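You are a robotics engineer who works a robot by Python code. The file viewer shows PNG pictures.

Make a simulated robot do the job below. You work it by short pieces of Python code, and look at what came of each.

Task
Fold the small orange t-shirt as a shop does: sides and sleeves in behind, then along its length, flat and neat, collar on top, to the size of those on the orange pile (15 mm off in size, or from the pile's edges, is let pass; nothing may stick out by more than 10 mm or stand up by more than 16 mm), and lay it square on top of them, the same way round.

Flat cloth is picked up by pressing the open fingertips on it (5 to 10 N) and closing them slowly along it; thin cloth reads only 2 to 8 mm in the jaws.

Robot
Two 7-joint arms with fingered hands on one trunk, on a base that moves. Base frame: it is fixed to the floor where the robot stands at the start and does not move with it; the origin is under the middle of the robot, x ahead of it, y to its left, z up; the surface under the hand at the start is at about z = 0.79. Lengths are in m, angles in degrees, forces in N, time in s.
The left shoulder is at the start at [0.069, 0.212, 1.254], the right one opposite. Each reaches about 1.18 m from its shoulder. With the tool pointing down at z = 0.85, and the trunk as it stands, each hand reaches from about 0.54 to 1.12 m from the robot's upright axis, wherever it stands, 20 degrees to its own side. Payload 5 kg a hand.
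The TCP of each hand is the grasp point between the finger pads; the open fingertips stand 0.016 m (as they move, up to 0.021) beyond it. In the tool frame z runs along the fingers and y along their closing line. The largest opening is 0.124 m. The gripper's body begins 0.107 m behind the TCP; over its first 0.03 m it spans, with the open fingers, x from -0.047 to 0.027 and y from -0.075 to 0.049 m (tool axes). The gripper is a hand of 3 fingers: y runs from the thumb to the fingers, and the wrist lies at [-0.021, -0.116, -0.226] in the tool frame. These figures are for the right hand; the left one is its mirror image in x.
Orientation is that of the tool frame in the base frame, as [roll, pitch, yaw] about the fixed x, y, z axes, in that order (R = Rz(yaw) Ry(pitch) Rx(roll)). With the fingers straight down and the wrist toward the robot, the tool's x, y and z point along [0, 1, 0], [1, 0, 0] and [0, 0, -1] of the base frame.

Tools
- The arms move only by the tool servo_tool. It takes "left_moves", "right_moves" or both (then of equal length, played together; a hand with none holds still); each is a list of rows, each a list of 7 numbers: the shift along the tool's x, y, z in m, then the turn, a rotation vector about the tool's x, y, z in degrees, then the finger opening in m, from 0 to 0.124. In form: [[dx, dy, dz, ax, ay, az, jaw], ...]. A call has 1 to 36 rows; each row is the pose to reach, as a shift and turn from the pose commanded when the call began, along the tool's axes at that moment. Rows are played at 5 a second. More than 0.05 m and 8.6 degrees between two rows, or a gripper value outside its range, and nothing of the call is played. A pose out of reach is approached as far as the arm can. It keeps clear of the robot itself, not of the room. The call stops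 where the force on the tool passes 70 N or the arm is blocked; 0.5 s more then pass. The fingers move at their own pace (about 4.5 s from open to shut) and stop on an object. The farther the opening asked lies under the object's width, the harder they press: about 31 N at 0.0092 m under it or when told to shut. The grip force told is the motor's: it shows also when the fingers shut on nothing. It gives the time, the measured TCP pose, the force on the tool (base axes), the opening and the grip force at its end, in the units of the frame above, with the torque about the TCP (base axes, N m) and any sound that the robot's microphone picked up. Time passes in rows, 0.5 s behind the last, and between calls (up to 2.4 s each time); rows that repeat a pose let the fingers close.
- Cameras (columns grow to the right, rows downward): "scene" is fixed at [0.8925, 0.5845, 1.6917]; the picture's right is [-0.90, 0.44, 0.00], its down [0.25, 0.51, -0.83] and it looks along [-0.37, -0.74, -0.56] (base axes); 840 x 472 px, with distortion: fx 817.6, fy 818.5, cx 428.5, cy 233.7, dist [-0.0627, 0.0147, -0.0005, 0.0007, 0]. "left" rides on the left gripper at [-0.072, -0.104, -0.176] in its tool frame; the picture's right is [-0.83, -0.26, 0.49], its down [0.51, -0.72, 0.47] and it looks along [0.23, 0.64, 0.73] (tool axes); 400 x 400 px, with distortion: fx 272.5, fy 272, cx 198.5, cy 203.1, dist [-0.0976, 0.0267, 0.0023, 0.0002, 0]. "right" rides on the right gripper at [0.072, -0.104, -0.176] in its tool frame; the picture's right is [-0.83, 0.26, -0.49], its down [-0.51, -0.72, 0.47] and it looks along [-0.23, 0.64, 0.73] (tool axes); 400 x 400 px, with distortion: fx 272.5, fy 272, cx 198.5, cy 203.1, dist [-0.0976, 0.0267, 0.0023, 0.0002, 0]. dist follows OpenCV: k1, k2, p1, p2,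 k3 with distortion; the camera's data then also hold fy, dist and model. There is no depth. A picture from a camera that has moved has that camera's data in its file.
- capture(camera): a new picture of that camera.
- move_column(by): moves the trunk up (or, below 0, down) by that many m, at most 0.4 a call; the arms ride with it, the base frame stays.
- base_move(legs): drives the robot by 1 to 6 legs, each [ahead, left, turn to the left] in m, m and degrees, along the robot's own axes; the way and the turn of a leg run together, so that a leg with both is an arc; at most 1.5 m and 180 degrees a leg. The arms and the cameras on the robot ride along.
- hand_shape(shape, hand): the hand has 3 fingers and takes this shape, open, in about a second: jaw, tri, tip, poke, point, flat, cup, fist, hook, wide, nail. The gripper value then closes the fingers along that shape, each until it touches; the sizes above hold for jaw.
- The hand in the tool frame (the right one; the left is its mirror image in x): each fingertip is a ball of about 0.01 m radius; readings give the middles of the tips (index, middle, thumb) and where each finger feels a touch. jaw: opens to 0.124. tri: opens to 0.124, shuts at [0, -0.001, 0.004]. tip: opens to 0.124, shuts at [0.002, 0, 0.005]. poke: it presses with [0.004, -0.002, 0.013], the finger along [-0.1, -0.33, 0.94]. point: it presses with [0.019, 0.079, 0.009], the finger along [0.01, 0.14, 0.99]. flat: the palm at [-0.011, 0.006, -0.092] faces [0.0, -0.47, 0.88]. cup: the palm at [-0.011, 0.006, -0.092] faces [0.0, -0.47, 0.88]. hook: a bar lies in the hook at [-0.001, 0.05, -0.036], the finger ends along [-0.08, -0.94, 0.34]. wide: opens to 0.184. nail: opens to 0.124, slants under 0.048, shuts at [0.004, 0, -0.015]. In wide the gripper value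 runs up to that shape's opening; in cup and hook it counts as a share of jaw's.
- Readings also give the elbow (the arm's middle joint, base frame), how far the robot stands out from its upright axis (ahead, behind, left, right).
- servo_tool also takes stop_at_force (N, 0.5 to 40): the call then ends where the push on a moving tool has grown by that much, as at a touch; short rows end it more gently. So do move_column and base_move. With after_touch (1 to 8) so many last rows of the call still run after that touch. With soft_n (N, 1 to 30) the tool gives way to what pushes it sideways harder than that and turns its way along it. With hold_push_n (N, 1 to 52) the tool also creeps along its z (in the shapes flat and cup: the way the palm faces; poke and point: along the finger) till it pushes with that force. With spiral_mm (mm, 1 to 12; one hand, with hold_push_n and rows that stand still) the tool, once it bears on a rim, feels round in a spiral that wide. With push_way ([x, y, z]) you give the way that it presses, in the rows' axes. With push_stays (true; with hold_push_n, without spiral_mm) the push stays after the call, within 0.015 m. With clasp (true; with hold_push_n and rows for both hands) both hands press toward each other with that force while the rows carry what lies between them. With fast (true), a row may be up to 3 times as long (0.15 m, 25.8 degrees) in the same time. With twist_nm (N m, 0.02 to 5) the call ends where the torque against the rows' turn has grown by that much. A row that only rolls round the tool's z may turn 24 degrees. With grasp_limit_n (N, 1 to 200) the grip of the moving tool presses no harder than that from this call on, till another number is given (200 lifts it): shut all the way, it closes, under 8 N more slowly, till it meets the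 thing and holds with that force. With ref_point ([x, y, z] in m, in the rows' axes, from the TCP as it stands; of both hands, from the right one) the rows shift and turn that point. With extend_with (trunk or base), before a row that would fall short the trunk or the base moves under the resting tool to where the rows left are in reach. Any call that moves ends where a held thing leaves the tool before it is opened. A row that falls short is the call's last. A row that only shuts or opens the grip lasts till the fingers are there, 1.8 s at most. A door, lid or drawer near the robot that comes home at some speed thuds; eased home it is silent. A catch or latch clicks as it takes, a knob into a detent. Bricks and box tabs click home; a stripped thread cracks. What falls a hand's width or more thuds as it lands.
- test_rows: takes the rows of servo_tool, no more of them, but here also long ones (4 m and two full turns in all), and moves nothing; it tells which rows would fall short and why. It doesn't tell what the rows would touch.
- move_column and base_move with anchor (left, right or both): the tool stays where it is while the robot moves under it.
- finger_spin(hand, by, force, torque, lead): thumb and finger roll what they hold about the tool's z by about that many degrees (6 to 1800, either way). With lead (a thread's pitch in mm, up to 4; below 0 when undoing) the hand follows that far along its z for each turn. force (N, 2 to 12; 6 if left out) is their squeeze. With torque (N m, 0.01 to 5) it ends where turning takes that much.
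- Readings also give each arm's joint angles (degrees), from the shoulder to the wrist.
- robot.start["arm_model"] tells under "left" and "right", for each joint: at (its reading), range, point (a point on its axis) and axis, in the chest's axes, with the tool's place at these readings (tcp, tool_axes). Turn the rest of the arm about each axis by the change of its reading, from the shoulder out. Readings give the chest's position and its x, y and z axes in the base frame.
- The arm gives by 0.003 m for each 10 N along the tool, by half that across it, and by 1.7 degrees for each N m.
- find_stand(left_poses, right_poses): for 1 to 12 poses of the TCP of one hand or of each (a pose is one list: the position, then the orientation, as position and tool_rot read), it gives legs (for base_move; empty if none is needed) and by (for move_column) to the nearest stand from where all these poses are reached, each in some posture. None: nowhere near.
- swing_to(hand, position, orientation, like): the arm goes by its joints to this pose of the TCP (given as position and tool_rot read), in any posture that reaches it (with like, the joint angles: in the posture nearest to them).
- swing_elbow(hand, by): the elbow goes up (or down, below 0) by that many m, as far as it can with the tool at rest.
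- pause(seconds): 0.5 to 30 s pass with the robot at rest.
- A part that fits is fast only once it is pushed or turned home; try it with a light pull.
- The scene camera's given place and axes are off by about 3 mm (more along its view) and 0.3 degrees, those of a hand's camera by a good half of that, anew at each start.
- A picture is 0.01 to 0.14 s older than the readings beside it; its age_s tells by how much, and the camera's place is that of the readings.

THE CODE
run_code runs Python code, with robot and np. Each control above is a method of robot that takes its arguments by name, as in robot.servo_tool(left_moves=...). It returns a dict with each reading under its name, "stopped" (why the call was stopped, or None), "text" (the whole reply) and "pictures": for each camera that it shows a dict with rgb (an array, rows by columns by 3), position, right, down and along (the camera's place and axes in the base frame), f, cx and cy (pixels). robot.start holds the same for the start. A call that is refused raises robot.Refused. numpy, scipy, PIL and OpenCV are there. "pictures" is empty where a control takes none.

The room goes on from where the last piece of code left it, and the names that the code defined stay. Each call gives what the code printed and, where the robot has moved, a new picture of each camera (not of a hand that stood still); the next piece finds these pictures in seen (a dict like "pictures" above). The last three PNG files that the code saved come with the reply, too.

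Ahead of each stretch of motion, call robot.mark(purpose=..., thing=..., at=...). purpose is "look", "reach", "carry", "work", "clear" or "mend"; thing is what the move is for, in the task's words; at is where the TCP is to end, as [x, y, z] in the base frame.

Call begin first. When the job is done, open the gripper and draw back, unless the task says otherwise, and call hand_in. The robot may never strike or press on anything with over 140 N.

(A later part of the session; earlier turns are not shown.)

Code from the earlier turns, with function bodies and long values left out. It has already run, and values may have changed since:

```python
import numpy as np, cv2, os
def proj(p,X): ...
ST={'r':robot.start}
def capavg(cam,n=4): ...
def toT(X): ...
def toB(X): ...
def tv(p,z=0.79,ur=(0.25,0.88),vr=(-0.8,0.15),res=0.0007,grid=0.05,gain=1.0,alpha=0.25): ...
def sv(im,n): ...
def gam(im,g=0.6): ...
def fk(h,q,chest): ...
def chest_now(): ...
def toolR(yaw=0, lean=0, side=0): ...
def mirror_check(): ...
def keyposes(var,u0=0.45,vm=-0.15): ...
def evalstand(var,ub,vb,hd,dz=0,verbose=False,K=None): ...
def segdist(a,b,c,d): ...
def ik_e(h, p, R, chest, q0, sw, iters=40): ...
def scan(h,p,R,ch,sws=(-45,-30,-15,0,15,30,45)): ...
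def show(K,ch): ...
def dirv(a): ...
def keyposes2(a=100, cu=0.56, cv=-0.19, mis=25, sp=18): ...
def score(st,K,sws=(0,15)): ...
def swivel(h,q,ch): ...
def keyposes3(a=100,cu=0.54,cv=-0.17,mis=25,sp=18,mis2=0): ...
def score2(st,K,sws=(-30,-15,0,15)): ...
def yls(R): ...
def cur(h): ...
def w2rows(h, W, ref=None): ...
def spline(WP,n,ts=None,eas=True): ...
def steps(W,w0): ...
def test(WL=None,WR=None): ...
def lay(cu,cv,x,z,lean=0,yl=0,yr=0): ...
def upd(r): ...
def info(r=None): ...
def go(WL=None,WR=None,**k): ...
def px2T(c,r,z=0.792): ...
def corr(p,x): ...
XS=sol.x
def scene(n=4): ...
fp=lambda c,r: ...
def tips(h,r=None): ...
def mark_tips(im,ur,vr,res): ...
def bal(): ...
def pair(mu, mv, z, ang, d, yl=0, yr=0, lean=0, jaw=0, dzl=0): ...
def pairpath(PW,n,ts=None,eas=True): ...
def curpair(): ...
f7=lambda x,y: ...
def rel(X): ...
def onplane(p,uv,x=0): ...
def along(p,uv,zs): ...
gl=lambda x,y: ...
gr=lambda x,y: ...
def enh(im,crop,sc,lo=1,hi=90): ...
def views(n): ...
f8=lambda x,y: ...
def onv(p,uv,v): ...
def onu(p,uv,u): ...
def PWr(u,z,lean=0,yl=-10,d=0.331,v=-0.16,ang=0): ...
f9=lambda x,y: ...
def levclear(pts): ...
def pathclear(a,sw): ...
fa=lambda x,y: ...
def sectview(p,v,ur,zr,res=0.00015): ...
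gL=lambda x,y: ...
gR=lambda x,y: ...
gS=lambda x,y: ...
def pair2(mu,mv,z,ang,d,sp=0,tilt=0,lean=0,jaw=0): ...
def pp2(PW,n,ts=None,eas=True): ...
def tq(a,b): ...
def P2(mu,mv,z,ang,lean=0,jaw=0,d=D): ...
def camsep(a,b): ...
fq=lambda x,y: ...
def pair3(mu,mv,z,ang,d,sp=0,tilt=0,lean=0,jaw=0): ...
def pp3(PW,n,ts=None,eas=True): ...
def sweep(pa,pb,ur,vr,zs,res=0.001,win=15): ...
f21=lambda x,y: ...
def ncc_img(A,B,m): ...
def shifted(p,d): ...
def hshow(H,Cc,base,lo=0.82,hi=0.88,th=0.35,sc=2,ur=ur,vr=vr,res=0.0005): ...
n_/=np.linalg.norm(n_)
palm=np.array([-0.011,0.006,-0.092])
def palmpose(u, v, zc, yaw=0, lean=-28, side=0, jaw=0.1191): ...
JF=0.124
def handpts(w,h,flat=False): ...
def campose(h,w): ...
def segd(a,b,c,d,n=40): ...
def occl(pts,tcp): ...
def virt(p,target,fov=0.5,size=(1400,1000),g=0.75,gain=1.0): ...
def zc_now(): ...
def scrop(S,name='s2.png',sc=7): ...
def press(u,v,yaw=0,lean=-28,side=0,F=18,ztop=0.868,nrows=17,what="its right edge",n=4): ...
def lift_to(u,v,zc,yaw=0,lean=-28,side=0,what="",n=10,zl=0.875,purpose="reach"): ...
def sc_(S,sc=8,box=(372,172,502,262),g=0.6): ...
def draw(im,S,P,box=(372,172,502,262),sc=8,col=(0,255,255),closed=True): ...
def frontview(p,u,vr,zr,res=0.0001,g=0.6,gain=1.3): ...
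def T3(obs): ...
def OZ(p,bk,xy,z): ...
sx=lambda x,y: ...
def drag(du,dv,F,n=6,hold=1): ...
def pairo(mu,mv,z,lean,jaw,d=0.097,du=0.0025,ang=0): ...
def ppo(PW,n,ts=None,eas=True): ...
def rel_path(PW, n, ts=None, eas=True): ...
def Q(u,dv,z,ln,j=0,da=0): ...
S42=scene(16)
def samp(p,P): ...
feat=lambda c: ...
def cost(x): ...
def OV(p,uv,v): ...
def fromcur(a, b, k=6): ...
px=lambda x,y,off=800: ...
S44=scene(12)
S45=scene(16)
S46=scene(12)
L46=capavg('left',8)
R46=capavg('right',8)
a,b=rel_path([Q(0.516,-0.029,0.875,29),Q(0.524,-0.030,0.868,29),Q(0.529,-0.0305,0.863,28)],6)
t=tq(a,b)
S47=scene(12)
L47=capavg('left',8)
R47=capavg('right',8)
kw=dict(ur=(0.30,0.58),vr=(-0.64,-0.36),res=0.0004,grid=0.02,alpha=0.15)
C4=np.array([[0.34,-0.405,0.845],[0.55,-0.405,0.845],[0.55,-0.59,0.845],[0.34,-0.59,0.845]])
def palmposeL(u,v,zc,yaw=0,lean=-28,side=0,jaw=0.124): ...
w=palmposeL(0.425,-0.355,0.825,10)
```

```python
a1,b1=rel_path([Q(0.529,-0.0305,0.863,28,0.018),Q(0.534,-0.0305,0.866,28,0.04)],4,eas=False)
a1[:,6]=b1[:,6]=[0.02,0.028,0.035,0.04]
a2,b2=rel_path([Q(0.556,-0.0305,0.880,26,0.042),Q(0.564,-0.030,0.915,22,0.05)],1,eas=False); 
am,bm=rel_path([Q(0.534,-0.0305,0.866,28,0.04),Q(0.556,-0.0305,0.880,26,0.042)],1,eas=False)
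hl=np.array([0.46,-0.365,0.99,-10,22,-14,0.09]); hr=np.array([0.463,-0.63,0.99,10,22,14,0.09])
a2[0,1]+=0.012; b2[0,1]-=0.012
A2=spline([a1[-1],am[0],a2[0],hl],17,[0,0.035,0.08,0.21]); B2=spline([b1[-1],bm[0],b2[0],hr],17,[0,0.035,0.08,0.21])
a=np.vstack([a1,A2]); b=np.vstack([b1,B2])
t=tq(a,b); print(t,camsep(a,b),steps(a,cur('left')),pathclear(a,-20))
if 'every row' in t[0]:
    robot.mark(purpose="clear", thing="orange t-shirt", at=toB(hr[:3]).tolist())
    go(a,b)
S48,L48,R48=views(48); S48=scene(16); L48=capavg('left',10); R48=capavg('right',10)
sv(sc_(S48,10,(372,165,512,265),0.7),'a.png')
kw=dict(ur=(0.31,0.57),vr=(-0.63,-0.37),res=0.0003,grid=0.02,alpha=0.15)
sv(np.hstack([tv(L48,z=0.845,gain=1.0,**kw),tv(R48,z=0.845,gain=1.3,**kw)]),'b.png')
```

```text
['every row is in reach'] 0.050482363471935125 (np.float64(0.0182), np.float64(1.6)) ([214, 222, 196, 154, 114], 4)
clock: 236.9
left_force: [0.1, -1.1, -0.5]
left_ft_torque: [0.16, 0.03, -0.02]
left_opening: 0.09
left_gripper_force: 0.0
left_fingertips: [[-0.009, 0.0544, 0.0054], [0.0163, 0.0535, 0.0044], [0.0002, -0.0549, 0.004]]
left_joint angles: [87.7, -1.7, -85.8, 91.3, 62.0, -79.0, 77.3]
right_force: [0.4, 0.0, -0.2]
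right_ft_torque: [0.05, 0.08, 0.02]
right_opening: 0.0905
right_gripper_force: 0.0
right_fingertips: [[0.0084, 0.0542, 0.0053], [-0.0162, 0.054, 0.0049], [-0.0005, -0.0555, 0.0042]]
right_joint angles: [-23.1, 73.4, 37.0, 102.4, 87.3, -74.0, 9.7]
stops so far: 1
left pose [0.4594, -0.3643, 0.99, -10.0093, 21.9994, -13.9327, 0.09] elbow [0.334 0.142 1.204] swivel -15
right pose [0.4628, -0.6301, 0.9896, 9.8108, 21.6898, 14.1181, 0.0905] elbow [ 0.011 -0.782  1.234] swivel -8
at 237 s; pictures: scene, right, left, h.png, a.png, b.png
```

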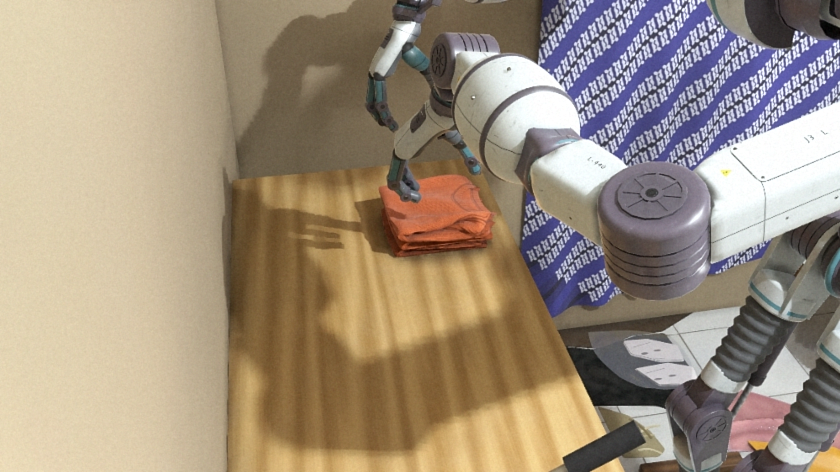

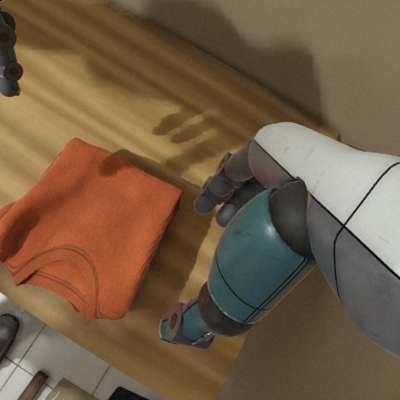

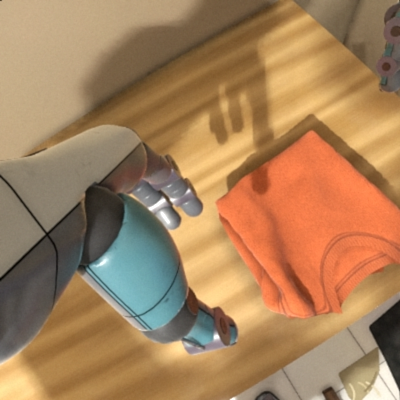

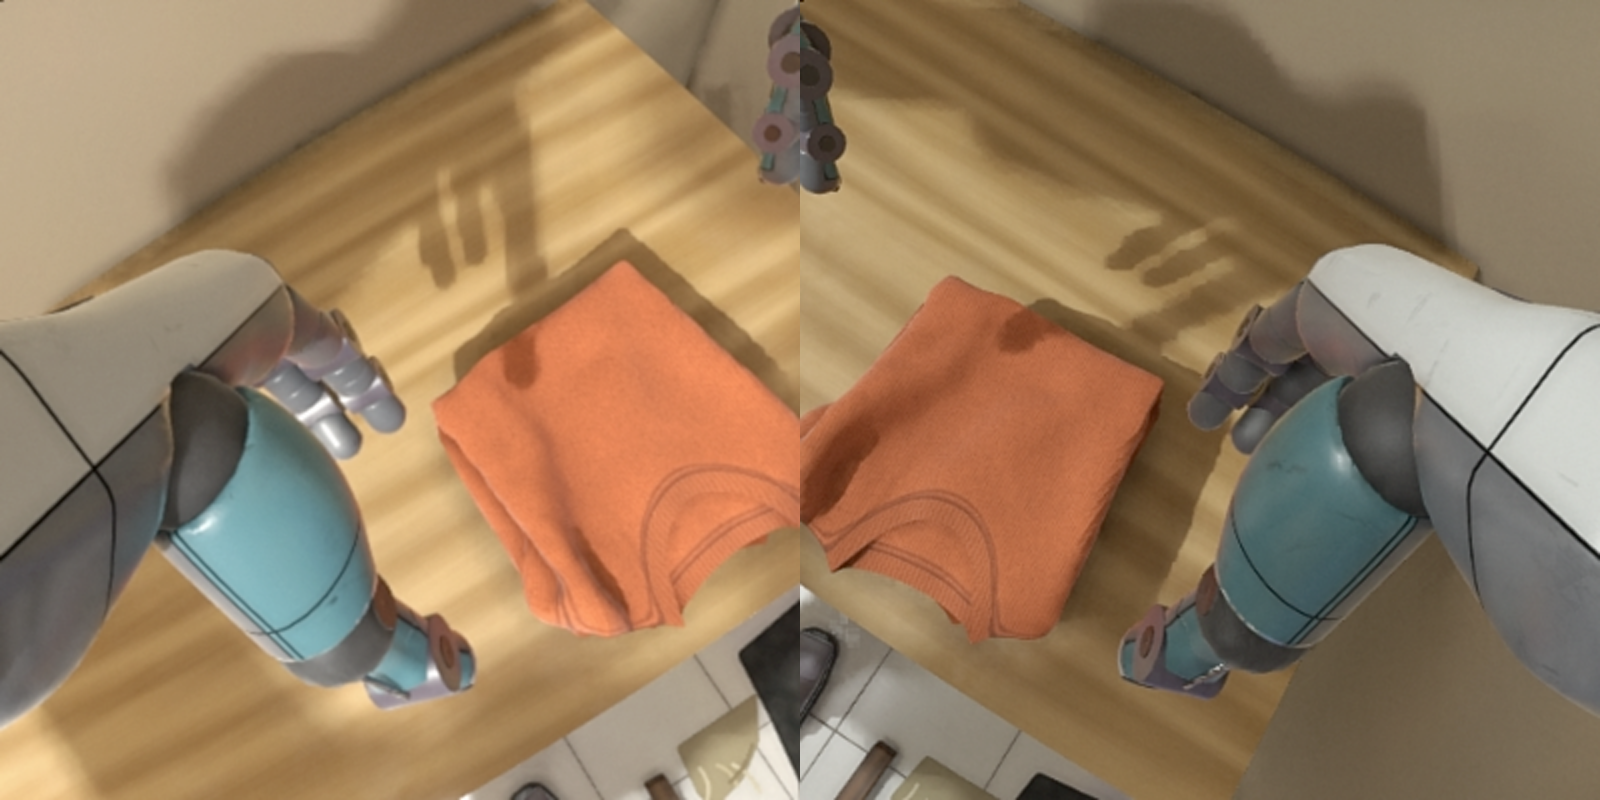

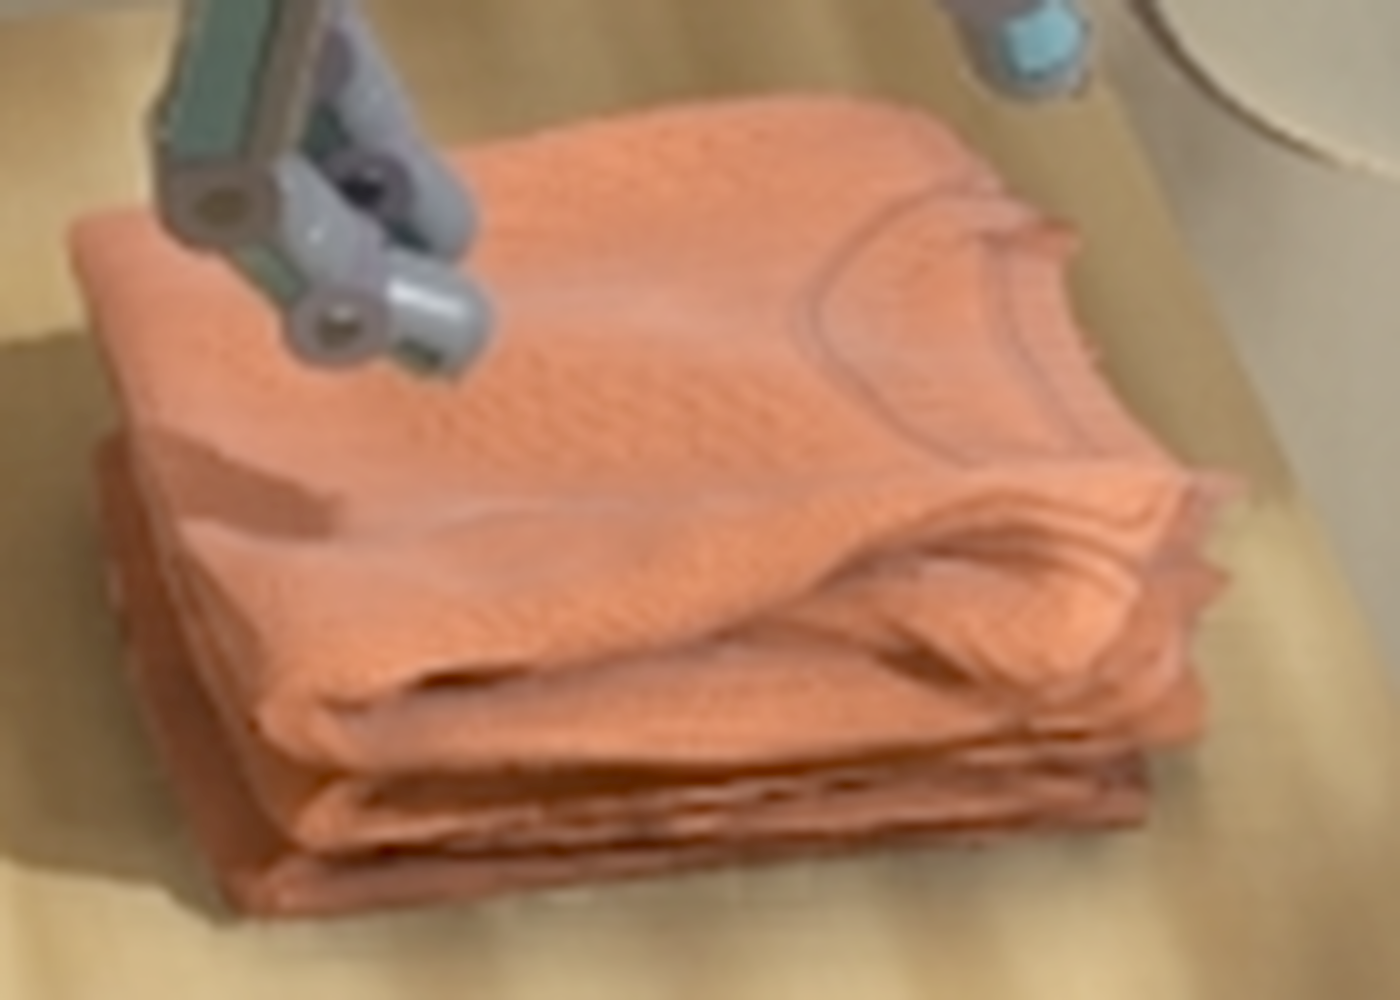

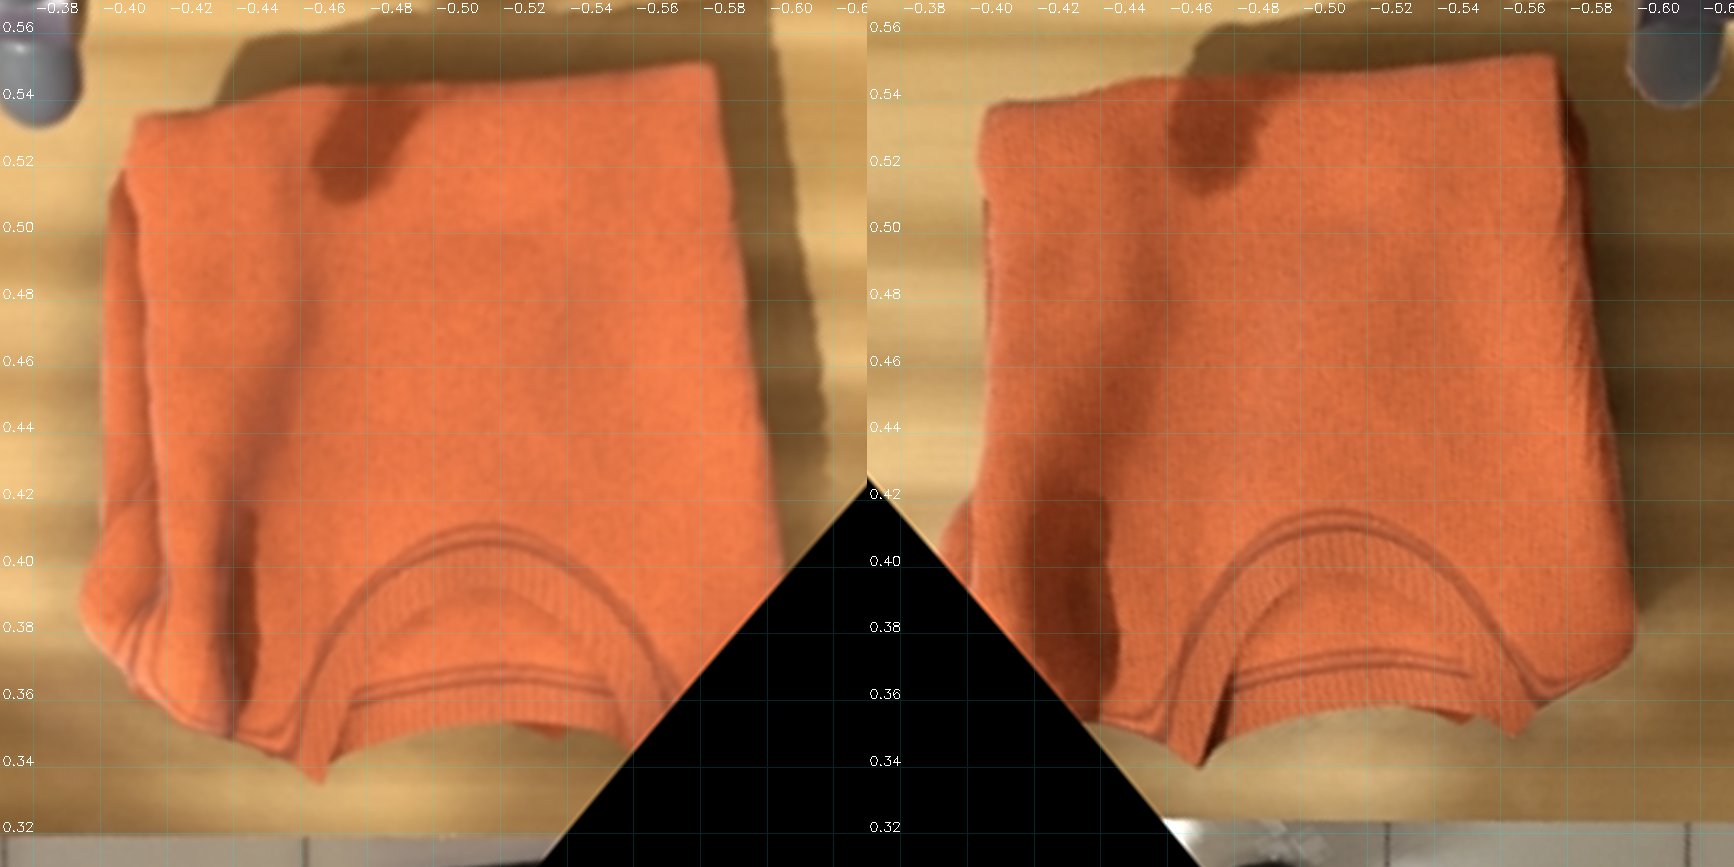

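```python
S0=corr(robot.start['pictures']['scene'],XS)
sv(gam(tv(S0,z=0.793,ur=(0.32,0.86),vr=(-0.42,0.13),res=0.0006,grid=0.05),0.8),'a.png')
imA,bkA,fwA=virt(L48,[0.40,-0.42,0.85],0.16,size=(900,900),g=1.0)
imB,bkB,fwB=virt(S48,[0.40,-0.42,0.85],0.04,size=(900,900),g=0.75)
sv(np.hstack([imA,imB]),'b.png')
S42b=S42; sv(np.hstack([sc_(S,9,(455,140,535,240),0.65) for S in (S42,S45)]),'c.png')
```

```text
at 237 s; pictures: a.png, b.png, c.png
```

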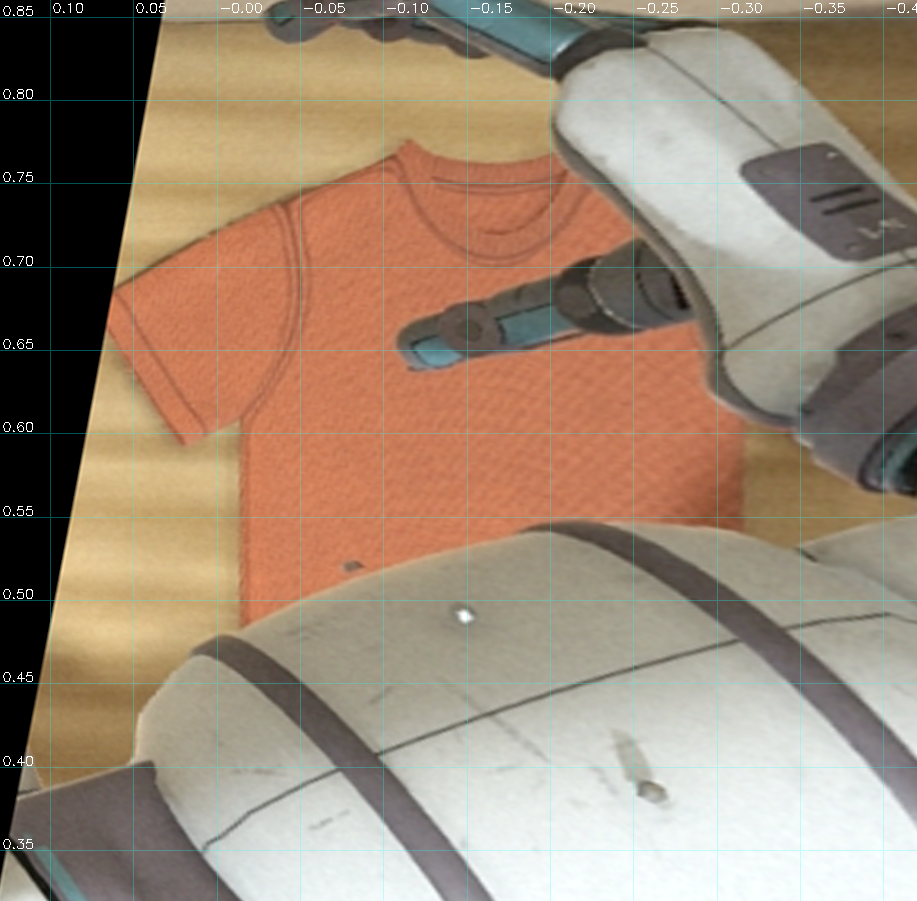

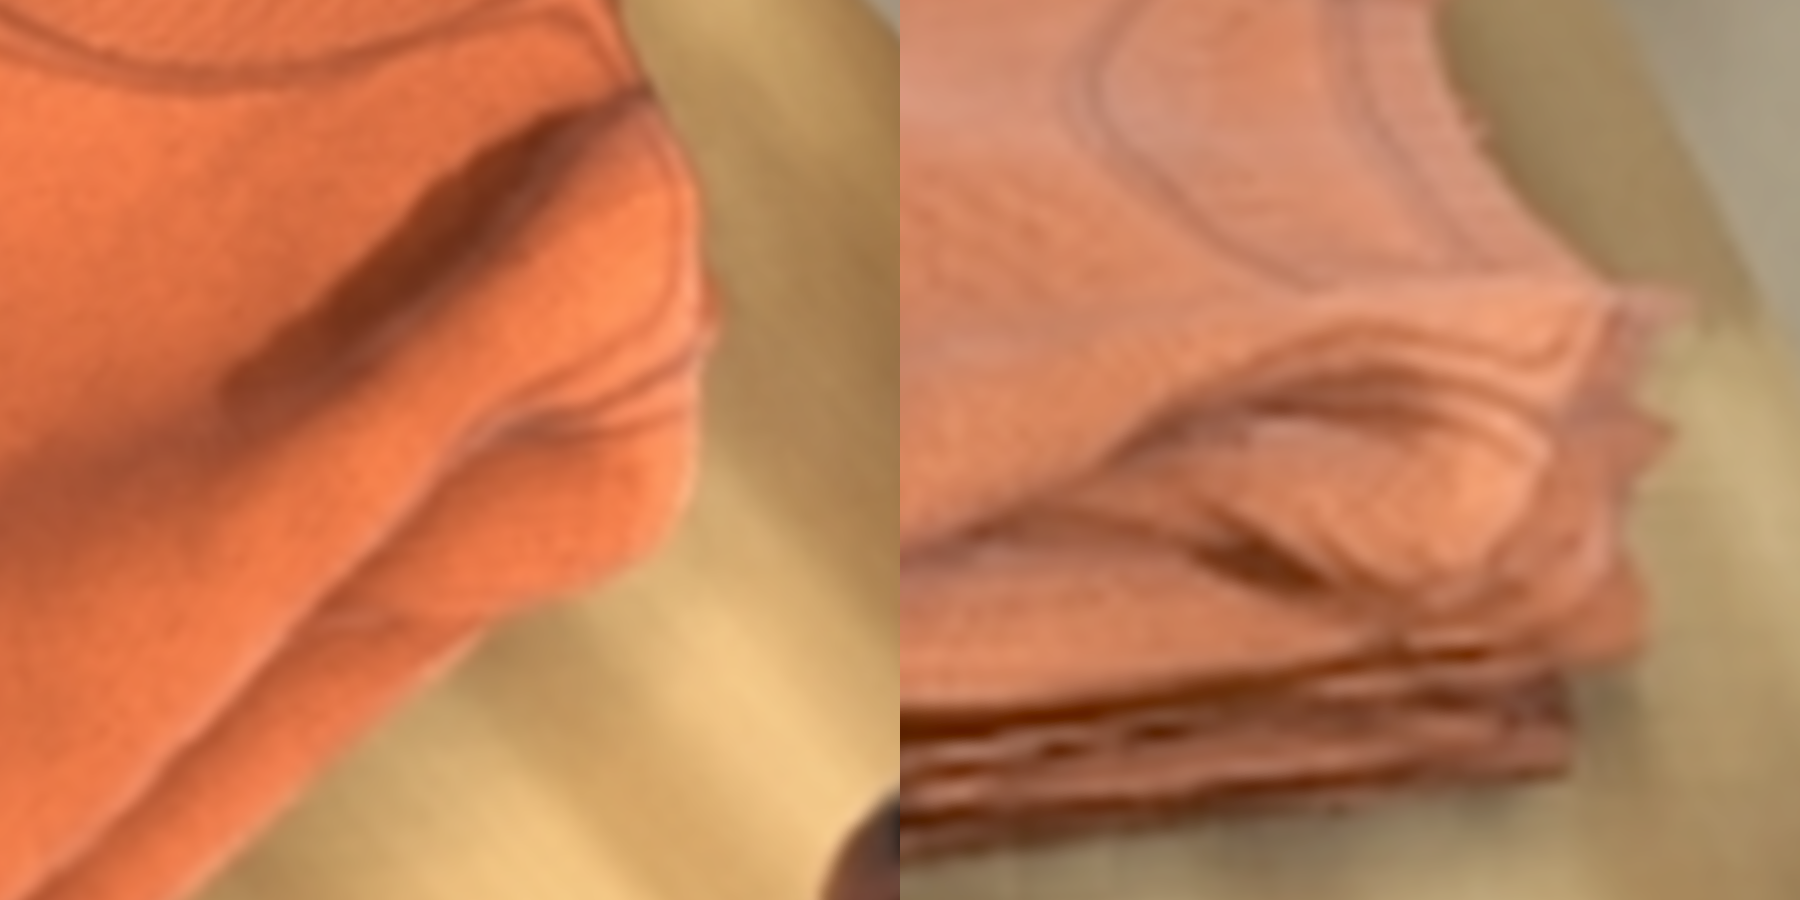

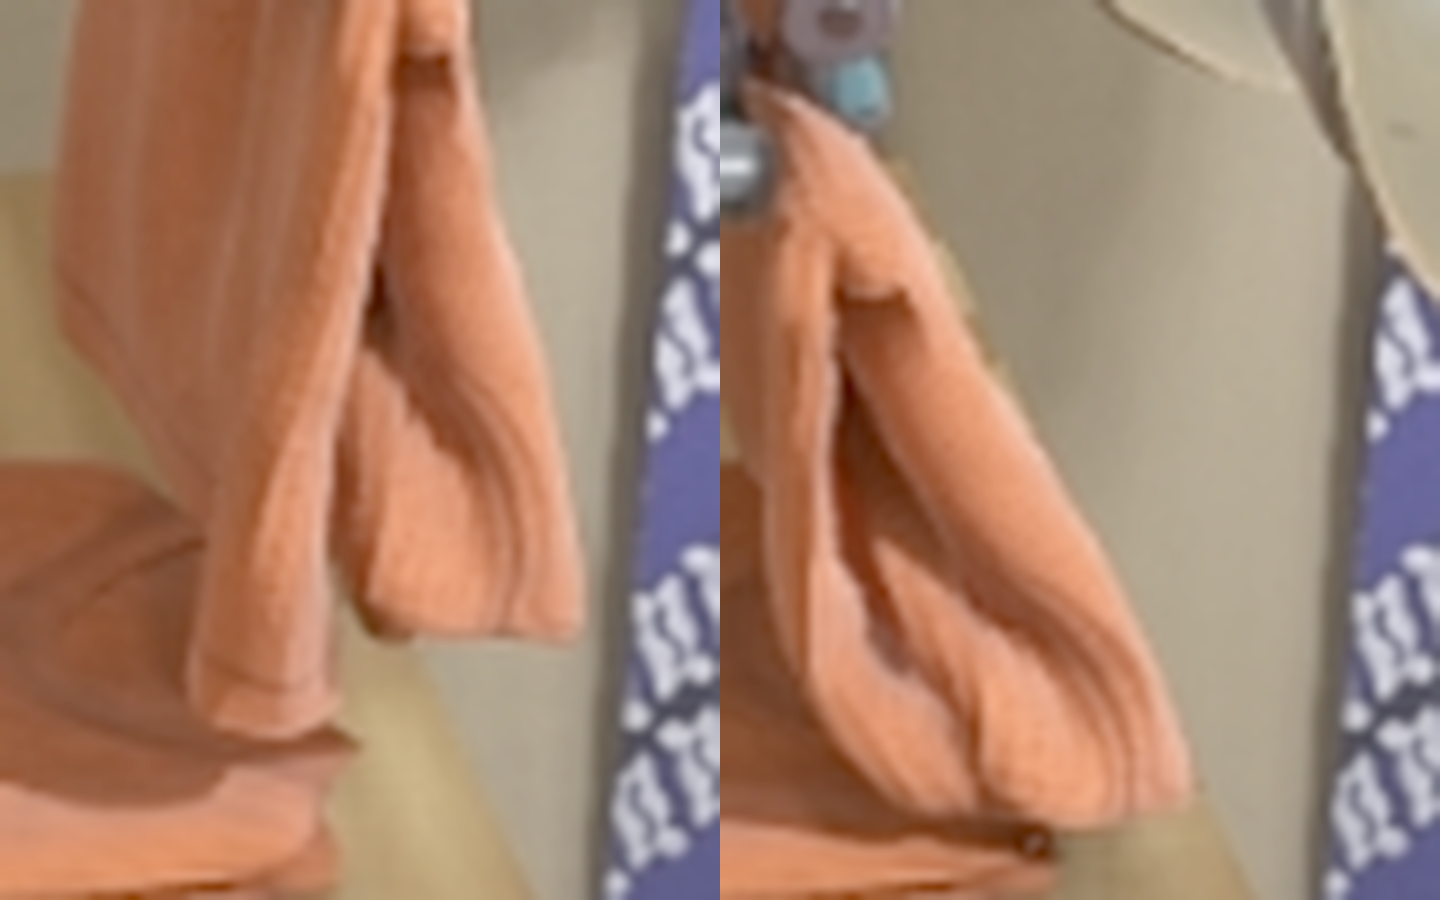

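```python
B=lambda x,y:(x-900,y)
print('armhole seam end',T3([(L48,bkA,(700,355)),(S48,bkB,B(1558,418))]))
print('sleeve stitch end',T3([(L48,bkA,(690,415)),(S48,bkB,B(1545,455))]))
print('hump at shoulder',T3([(L48,bkA,(688,180)),(S48,bkB,B(1600,300))]))
print('stitch corner',T3([(L48,bkA,(668,305)),(S48,bkB,B(1550,358))]))
print('loop outer',T3([(L48,bkA,(650,552)),(S48,bkB,B(1455,575))]))
print('loop far',T3([(L48,bkA,(490,620)),(S48,bkB,B(1330,560))]))
print('seam dives',T3([(L48,bkA,(490,415)),(S48,bkB,B(1250,365))]))
for u in (0.42,0.45,0.48,0.51):
    # lower half's left edge: on v=-0.401 in scene
    print(u,[((proj(S48,toB([u,-0.402,z]))[0]-[372,165]+0.5)*10).round().tolist() for z in (0.83,0.84,0.85)])
sv(sectview(S48,-0.402,(0.34,0.56),(0.80,0.89),res=0.00014),'a.png')
for yaw in (-90,-75,-60):
  for lean in (-28,-33):
    R=toolR(yaw,lean,0); tip=np.array([0.0142,0.1306,-0.0241]); w=np.r_[toT(toB([0.415,-0.44,0.853])-R.apply(tip)),yaw,lean,0]
    print(yaw,lean,'cam',handpts(w,'left',True)[0].round(3),'wrist',handpts(w,'left',True)[1].round(3),'index',handpts(w,'left',True)[4].round(3),'thumb',handpts(w,'left',True)[6].round(3))
    for sw in (-45,-25,-10,10):
        best=None
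        for q0_ in ([80,-10,-88,60,62,-70,68],[60,20,-90,110,0,-30,60],[60,30,-90,110,90,-30,-60],[60,30,-90,110,-90,30,60]):
            q,err,mg,pts=ik_e('left',toB(w[:3]),toolR(*w[3:6]),chest_now(),q0_,sw)
            if err<0.002 and (best is None or mg.min()>best[1]): best=(q,mg.min(),pts)
        if best: print('    ',sw,best[0].round(),round(best[1]),'lever %.3f'%levclear(best[2]),toT(best[2][3]).round(2))
```

```text
armhole seam end (array([ 0.372 , -0.4077,  0.8593]), array([2. , 1.3]))
sleeve stitch end (array([ 0.3763, -0.4029,  0.8568]), array([0.9, 0.6]))
hump at shoulder (array([ 0.3608, -0.4243,  0.8663]), array([3.1, 1.8]))
stitch corner (array([ 0.3715, -0.4145,  0.8644]), array([1.9, 1.2]))
loop outer (array([ 0.3906, -0.3938,  0.8457]), array([1.1, 0.8]))
loop far (array([ 0.409 , -0.4004,  0.8465]), array([1.2, 0.7]))
seam dives (array([ 0.4041, -0.4201,  0.8656]), array([8.5, 5.2]))
0.42 [[907.0, 739.0], [908.0, 695.0], [909.0, 650.0]]
0.45 [[748.0, 757.0], [748.0, 712.0], [749.0, 667.0]]
0.48 [[588.0, 774.0], [587.0, 729.0], [587.0, 684.0]]
0.51 [[426.0, 792.0], [426.0, 747.0], [425.0, 702.0]]
-90 -28 cam [ 0.329 -0.162  0.877] wrist [ 0.422 -0.127  0.915] index [ 0.385 -0.426  0.848] thumb [ 0.345 -0.369  0.853]
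     -45 [ 49.  11. -69.  85. -91.  44. 117.] 34 lever 0.166 [0.13 0.21 0.95]
     -25 [ 62.  13. -87.  85. -74.  30. 114.] 36 lever 0.086 [0.2  0.24 1.02]
     -10 [  71.   13. -101.   85.  126.  -20.  -77.] 36 lever 0.044 [0.25 0.25 1.08]
     10 [  84.    8. -118.   85.    2.   14.   60.] 29 lever 0.054 [0.3  0.22 1.16]
-90 -33 cam [ 0.329 -0.161  0.853] wrist [ 0.422 -0.123  0.888] index [ 0.385 -0.426  0.847] thumb [ 0.345 -0.369  0.846]
     -45 [ 48.  10. -69.  81.  98. -41. -73.] 33 lever 0.174 [0.13 0.2  0.95]
     -25 [ 60.  13. -88.  81. -61.  29. 100.] 36 lever 0.094 [0.19 0.24 1.01]
     -10 [  70.   12. -101.   81.  -35.   21.   83.] 35 lever 0.048 [0.24 0.24 1.06]
     10 [  82.    8. -119.   81.   18.   19.   44.] 28 lever 0.047 [0.29 0.22 1.14]
-75 -28 cam [ 0.26  -0.193  0.877] wrist [ 0.341 -0.136  0.915] index [ 0.383 -0.434  0.848] thumb [ 0.329 -0.389  0.853]
     -45 [ 45.  15. -74.  95.  63. -30. -33.] 38 lever 0.195 [0.1  0.23 0.94]
     -25 [ 60.  17. -92.  95.  57. -16. -13.] 40 lever 0.106 [0.18 0.26 1.01]
     -10 [  71.   15. -105.   95.   26.   -8.   29.] 38 lever 0.053 [0.23 0.26 1.07]
     10 [  84.    9. -122.   95.  129.   13.  -60.] 25 lever 0.054 [0.3  0.23 1.16]
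-75 -33 cam [ 0.259 -0.192  0.853] wrist [ 0.34  -0.132  0.888] index [ 0.383 -0.434  0.847] thumb [ 0.329 -0.389  0.846]
     -45 [ 44.  15. -74.  92.  74. -24. -45.] 38 lever 0.205 [0.09 0.23 0.94]
     -25 [ 58.  16. -92.  92.  72. -10. -30.] 39 lever 0.115 [0.17 0.26 1.  ]
     -10 [  69.   15. -106.   92.  -37.   -3.   90.] 38 lever 0.058 [0.23 0.26 1.06]
     10 [  82.    9. -123.   92.  -75.  -16.  141.] 24 lever 0.046 [0.29 0.23 1.14]
-60 -28 cam [ 0.201 -0.242  0.877] wrist [ 0.265 -0.166  0.915] index [ 0.382 -0.442  0.848] thumb [ 0.319 -0.413  0.853]
     -45 [ 44.  16. -81. 102.  14. -28.  19.] 39 lever 0.215 [0.09 0.24 0.94]
     -25 [ 60.  16. -99. 102.  -6. -26.  55.] 39 lever 0.108 [0.18 0.26 1.01]
     -10 [  71.   13. -111.  102.  -20.  -29.   81.] 36 lever 0.049 [0.24 0.25 1.07]
     10 [  84.    6. -127.  102.  -31.  -36.  108.] 20 lever 0.059 [0.3  0.21 1.15]
-60 -33 cam [ 0.201 -0.241  0.853] wrist [ 0.262 -0.162  0.888] index [ 0.382 -0.443  0.847] thumb [ 0.319 -0.413  0.846]
     -45 [ 43.  16. -82.  99.   8. -20.  24.] 39 lever 0.224 [0.08 0.24 0.93]
     -25 [ 59.  16. -99.  99. -22. -22.  69.] 39 lever 0.118 [0.17 0.26 1.  ]
     -10 [  69.   13. -112.   99.  -35.  -28.   94.] 35 lever 0.055 [0.23 0.25 1.06]
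     10 [  82.    5. -128.   99.  -42.  -38.  117.] 19 lever 0.051 [0.3  0.2  1.14]
at 237 s; pictures: a.png
```

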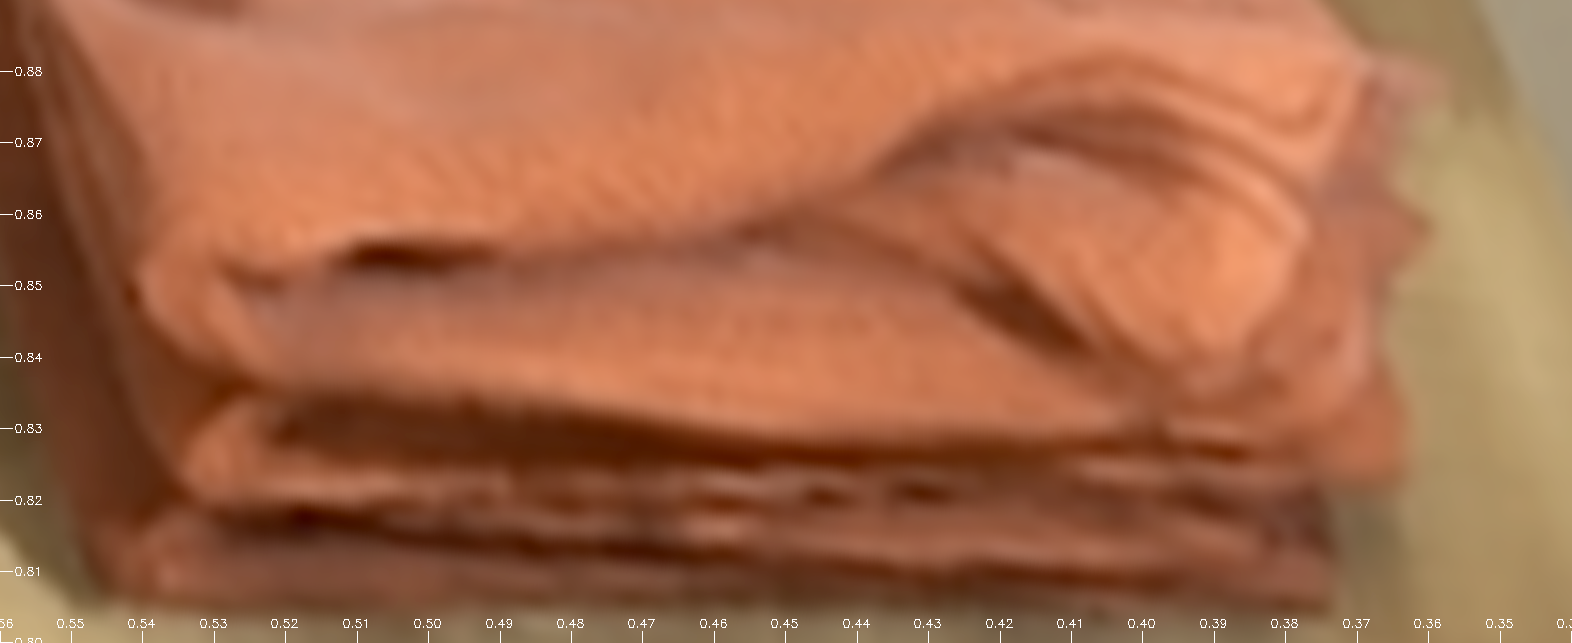

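```python
TIPL=np.array([0.0142,0.1306,-0.0241])
def tuck(u,v,z,yaw=-65,lean=-31,side=0):
    R=toolR(yaw,lean,side); return np.r_[toT(toB([u,v,z])-R.apply(TIPL)),yaw,lean,side,JF]
l0=cur('left'); l0[6]=JF; r0=cur('right'); r0[6]=JF
lp=tuck(0.398,-0.368,0.851); lm=tuck(0.47,-0.345,0.915,-42,-10,-6)
rp=palmpose(0.41,-0.672,0.833,-10,jaw=JF); rm=palmpose(0.43,-0.68,0.93,-2,-10,6,jaw=JF)
WLl=spline([l0,lm,lp],22,[0,1.3,2.2]); WRr=spline([r0,rm,rp],22,[0,1.3,2.2])
print(steps(WLl,l0),steps(WRr,r0),camsep(WLl,WRr),tq(WLl,WRr))
for sw in (-5,-15,-25,-35): print(sw,pathclear(WLl,sw))
for wl,wr in list(zip(WLl,WRr))[1::2]:
    A=handpts(wl,'left',True); P=handpts(wr,'right',True); print('L tip',A[5].round(3),'th',A[6].round(3),'cam',A[0].round(3),'| R tip',P[5].round(3),'th',P[6].round(3),'cam',P[0].round(3))
print(handpts(lp,'left',True).round(3))
print(tq(list(WLl)+[tuck(0.43,-0.447,0.849),tuck(0.33,-0.44,0.851),tuck(0.3,-0.4,0.9)],list(WRr)+[palmpose(0.41,-0.635,0.833,-10,jaw=JF)]*3))
```

```text
(np.float64(0.0164), np.float64(4.4)) (np.float64(0.013), np.float64(3.2)) 0.2277656182325597 ['every row is in reach']
-5 ([130, 93, 73, 68, 75], 27)
-15 ([85, 52, 59, 86, 108], 27)
-25 ([59, 38, 76, 119, 146], 26)
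-35 ([62, 61, 114, 159, 186], 25)
L tip [ 0.576 -0.359  0.955] th [ 0.521 -0.409  1.023] cam [ 0.404 -0.37   1.191] | R tip [ 0.59  -0.635  0.952] th [ 0.538 -0.581  1.02 ] cam [ 0.416 -0.611  1.187]
L tip [ 0.561 -0.351  0.951] th [ 0.498 -0.396  1.015] cam [ 0.371 -0.348  1.174] | R tip [ 0.587 -0.643  0.944] th [ 0.532 -0.588  1.008] cam [ 0.397 -0.614  1.165]
L tip [ 0.542 -0.344  0.945] th [ 0.469 -0.382  1.003] cam [ 0.333 -0.319  1.149] | R tip [ 0.584 -0.653  0.935] th [ 0.525 -0.595  0.993] cam [ 0.375 -0.616  1.137]
L tip [ 0.521 -0.338  0.937] th [ 0.439 -0.368  0.988] cam [ 0.296 -0.289  1.119] | R tip [ 0.58  -0.663  0.924] th [ 0.517 -0.602  0.975] cam [ 0.353 -0.615  1.104]
L tip [ 0.498 -0.337  0.927] th [ 0.409 -0.356  0.97 ] cam [ 0.263 -0.258  1.084] | R tip [ 0.575 -0.673  0.912] th [ 0.51  -0.608  0.955] cam [ 0.333 -0.612  1.067]
L tip [ 0.477 -0.341  0.916] th [ 0.382 -0.349  0.95 ] cam [ 0.237 -0.231  1.044] | R tip [ 0.57  -0.681  0.9  ] th [ 0.504 -0.613  0.934] cam [ 0.317 -0.606  1.028]
L tip [ 0.456 -0.349  0.902] th [ 0.358 -0.345  0.928] cam [ 0.219 -0.208  1.003] | R tip [ 0.565 -0.688  0.887] th [ 0.499 -0.616  0.913] cam [ 0.305 -0.598  0.989]
L tip [ 0.437 -0.355  0.888] th [ 0.338 -0.341  0.905] cam [ 0.207 -0.188  0.961] | R tip [ 0.56  -0.693  0.874] th [ 0.495 -0.618  0.892] cam [ 0.297 -0.589  0.952]
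L tip [ 0.42  -0.36   0.873] th [ 0.322 -0.337  0.882] cam [ 0.201 -0.171  0.921] | R tip [ 0.555 -0.697  0.862] th [ 0.493 -0.619  0.874] cam [ 0.292 -0.58   0.918]
L tip [ 0.408 -0.364  0.859] th [ 0.311 -0.334  0.862] cam [ 0.2   -0.159  0.886] | R tip [ 0.552 -0.7    0.851] th [ 0.491 -0.619  0.858] cam [ 0.29  -0.573  0.891]
L tip [ 0.399 -0.368  0.848] th [ 0.305 -0.333  0.847] cam [ 0.202 -0.151  0.86 ] | R tip [ 0.549 -0.701  0.843] th [ 0.491 -0.619  0.846] cam [ 0.29  -0.567  0.871]
[[ 0.202 -0.151  0.86 ]
 [ 0.271 -0.079  0.897]
 [ 0.319 -0.232  0.857]
 [ 0.297 -0.184  0.849]
 [ 0.365 -0.368  0.846]
 [ 0.399 -0.368  0.848]
 [ 0.305 -0.333  0.847]]
['every row is in reach']
at 237 s; pictures: scene
```

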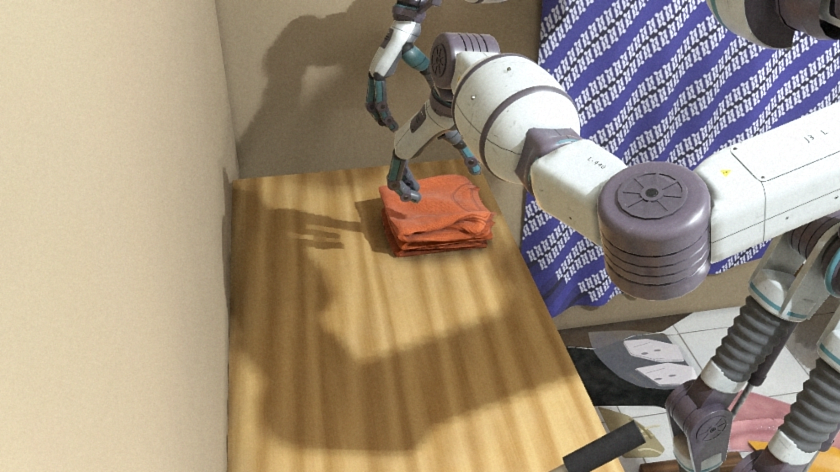

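```python
best=None
for lm_ in [(0.47,-0.345,0.915,-42,-10,-6),(0.42,-0.36,0.915,-35,-10,-6),(0.43,-0.36,0.91,-30,-14,-6),(0.41,-0.355,0.905,-38,-16,-4),(0.44,-0.365,0.91,-25,-14,-6)]:
    W_=spline([l0,tuck(*lm_),lp],22,[0,1.3,2.2]); c=min(min(pathclear(W_,sw)[0]) for sw in (-5,-15,-25)); 
    dmin=min(min(p[2]-0.885 if (p[1]<-0.375 and p[0]>0.32) else 1 for p in handpts(w,'left',True)) for w in W_)
    print(lm_,c,round(dmin,3),steps(W_,l0))
    if dmin>0 and (best is None or c>best[0]): best=(c,W_)
WLl=best[1]; t=tq(WLl,WRr); print(t)
if 'every row' in t[0]:
    robot.mark(purpose="reach", thing="orange t-shirt: tuck its left sleeve in and square its edges", at=toB(lp[:3]).tolist())
    upd(robot.hand_shape(shape='flat',hand='left')); upd(robot.hand_shape(shape='flat',hand='right'))
    go(WLl,WRr); print('lever',levclear(fk('left',ST['r']['left_joint angles'],chest_now())[2]))
    print(toT(tips('left')).round(4),toT(tips('right')).round(4))
S49,L49,R49=views(49); S49=scene(8); L49=capavg('left',8); R49=capavg('right',8)
sv(sc_(S49,8,(372,155,532,285),0.7),'a.png')
imA,bkA,fwA=virt(L49,[0.42,-0.43,0.845],0.3,size=(900,700),g=0.8)
imB,bkB,fwB=virt(R49,[0.40,-0.56,0.845],0.8,size=(900,700),g=0.7,gain=1.3)
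sv(np.hstack([imA,imB]),'b.png')
```

```text
(0.47, -0.345, 0.915, -42, -10, -6) 38 0.081 (np.float64(0.0164), np.float64(4.4))
(0.42, -0.36, 0.915, -35, -10, -6) 41 0.03 (np.float64(0.0196), np.float64(4.4))
(0.43, -0.36, 0.91, -30, -14, -6) 38 -0.0 (np.float64(0.0193), np.float64(4.6))
(0.41, -0.355, 0.905, -38, -16, -4) 42 0.06 (np.float64(0.0215), np.float64(4.4))
(0.44, -0.365, 0.91, -25, -14, -6) 40 -0.023 (np.float64(0.0184), np.float64(5.2))
['every row is in reach']
clock: 243.6
left_force: [-0.6, -0.5, 0.1]
left_ft_torque: [0.07, -0.06, 0.12]
left_opening: 0.1191
left_gripper_force: 0.0
left_fingertips: [[-0.0152, 0.1189, -0.0299], [0.0152, 0.1305, -0.0244], [-0.051, 0.0694, -0.0575]]
left_joint angles: [70.7, 22.4, -111.2, 104.3, -33.9, -18.1, 88.9]
right_force: [0.0, -0.9, -0.3]
right_ft_torque: [0.1, -0.03, 0.16]
right_opening: 0.0
right_gripper_force: 0.1
right_fingertips: [[0.0163, 0.1182, -0.03], [-0.0155, 0.1309, -0.0238], [0.051, 0.0695, -0.0581]]
right_joint angles: [-17.0, 24.0, 31.5, 105.5, 32.6, -22.3, 2.6]
stops so far: 1
left pose [0.3444, -0.283, 0.7634, -65.0596, -30.7999, 0.1164, 0.1191] elbow [0.207 0.321 1.077] swivel -6
right pose [0.4493, -0.6676, 0.764, -9.7525, -27.7, 0.1129, 0.0] elbow [-0.19  -0.566  0.963] swivel -36
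lever 0.08180211051920509
[[ 0.3672 -0.3682  0.8499]
 [ 0.4001 -0.3669  0.8512]
 [ 0.3108 -0.332   0.8482]] [[ 0.5414 -0.6669  0.8455]
 [ 0.55   -0.7007  0.8459]
 [ 0.4919 -0.6233  0.8478]]
at 244 s; pictures: scene, right, left, h.png, a.png, b.png
```

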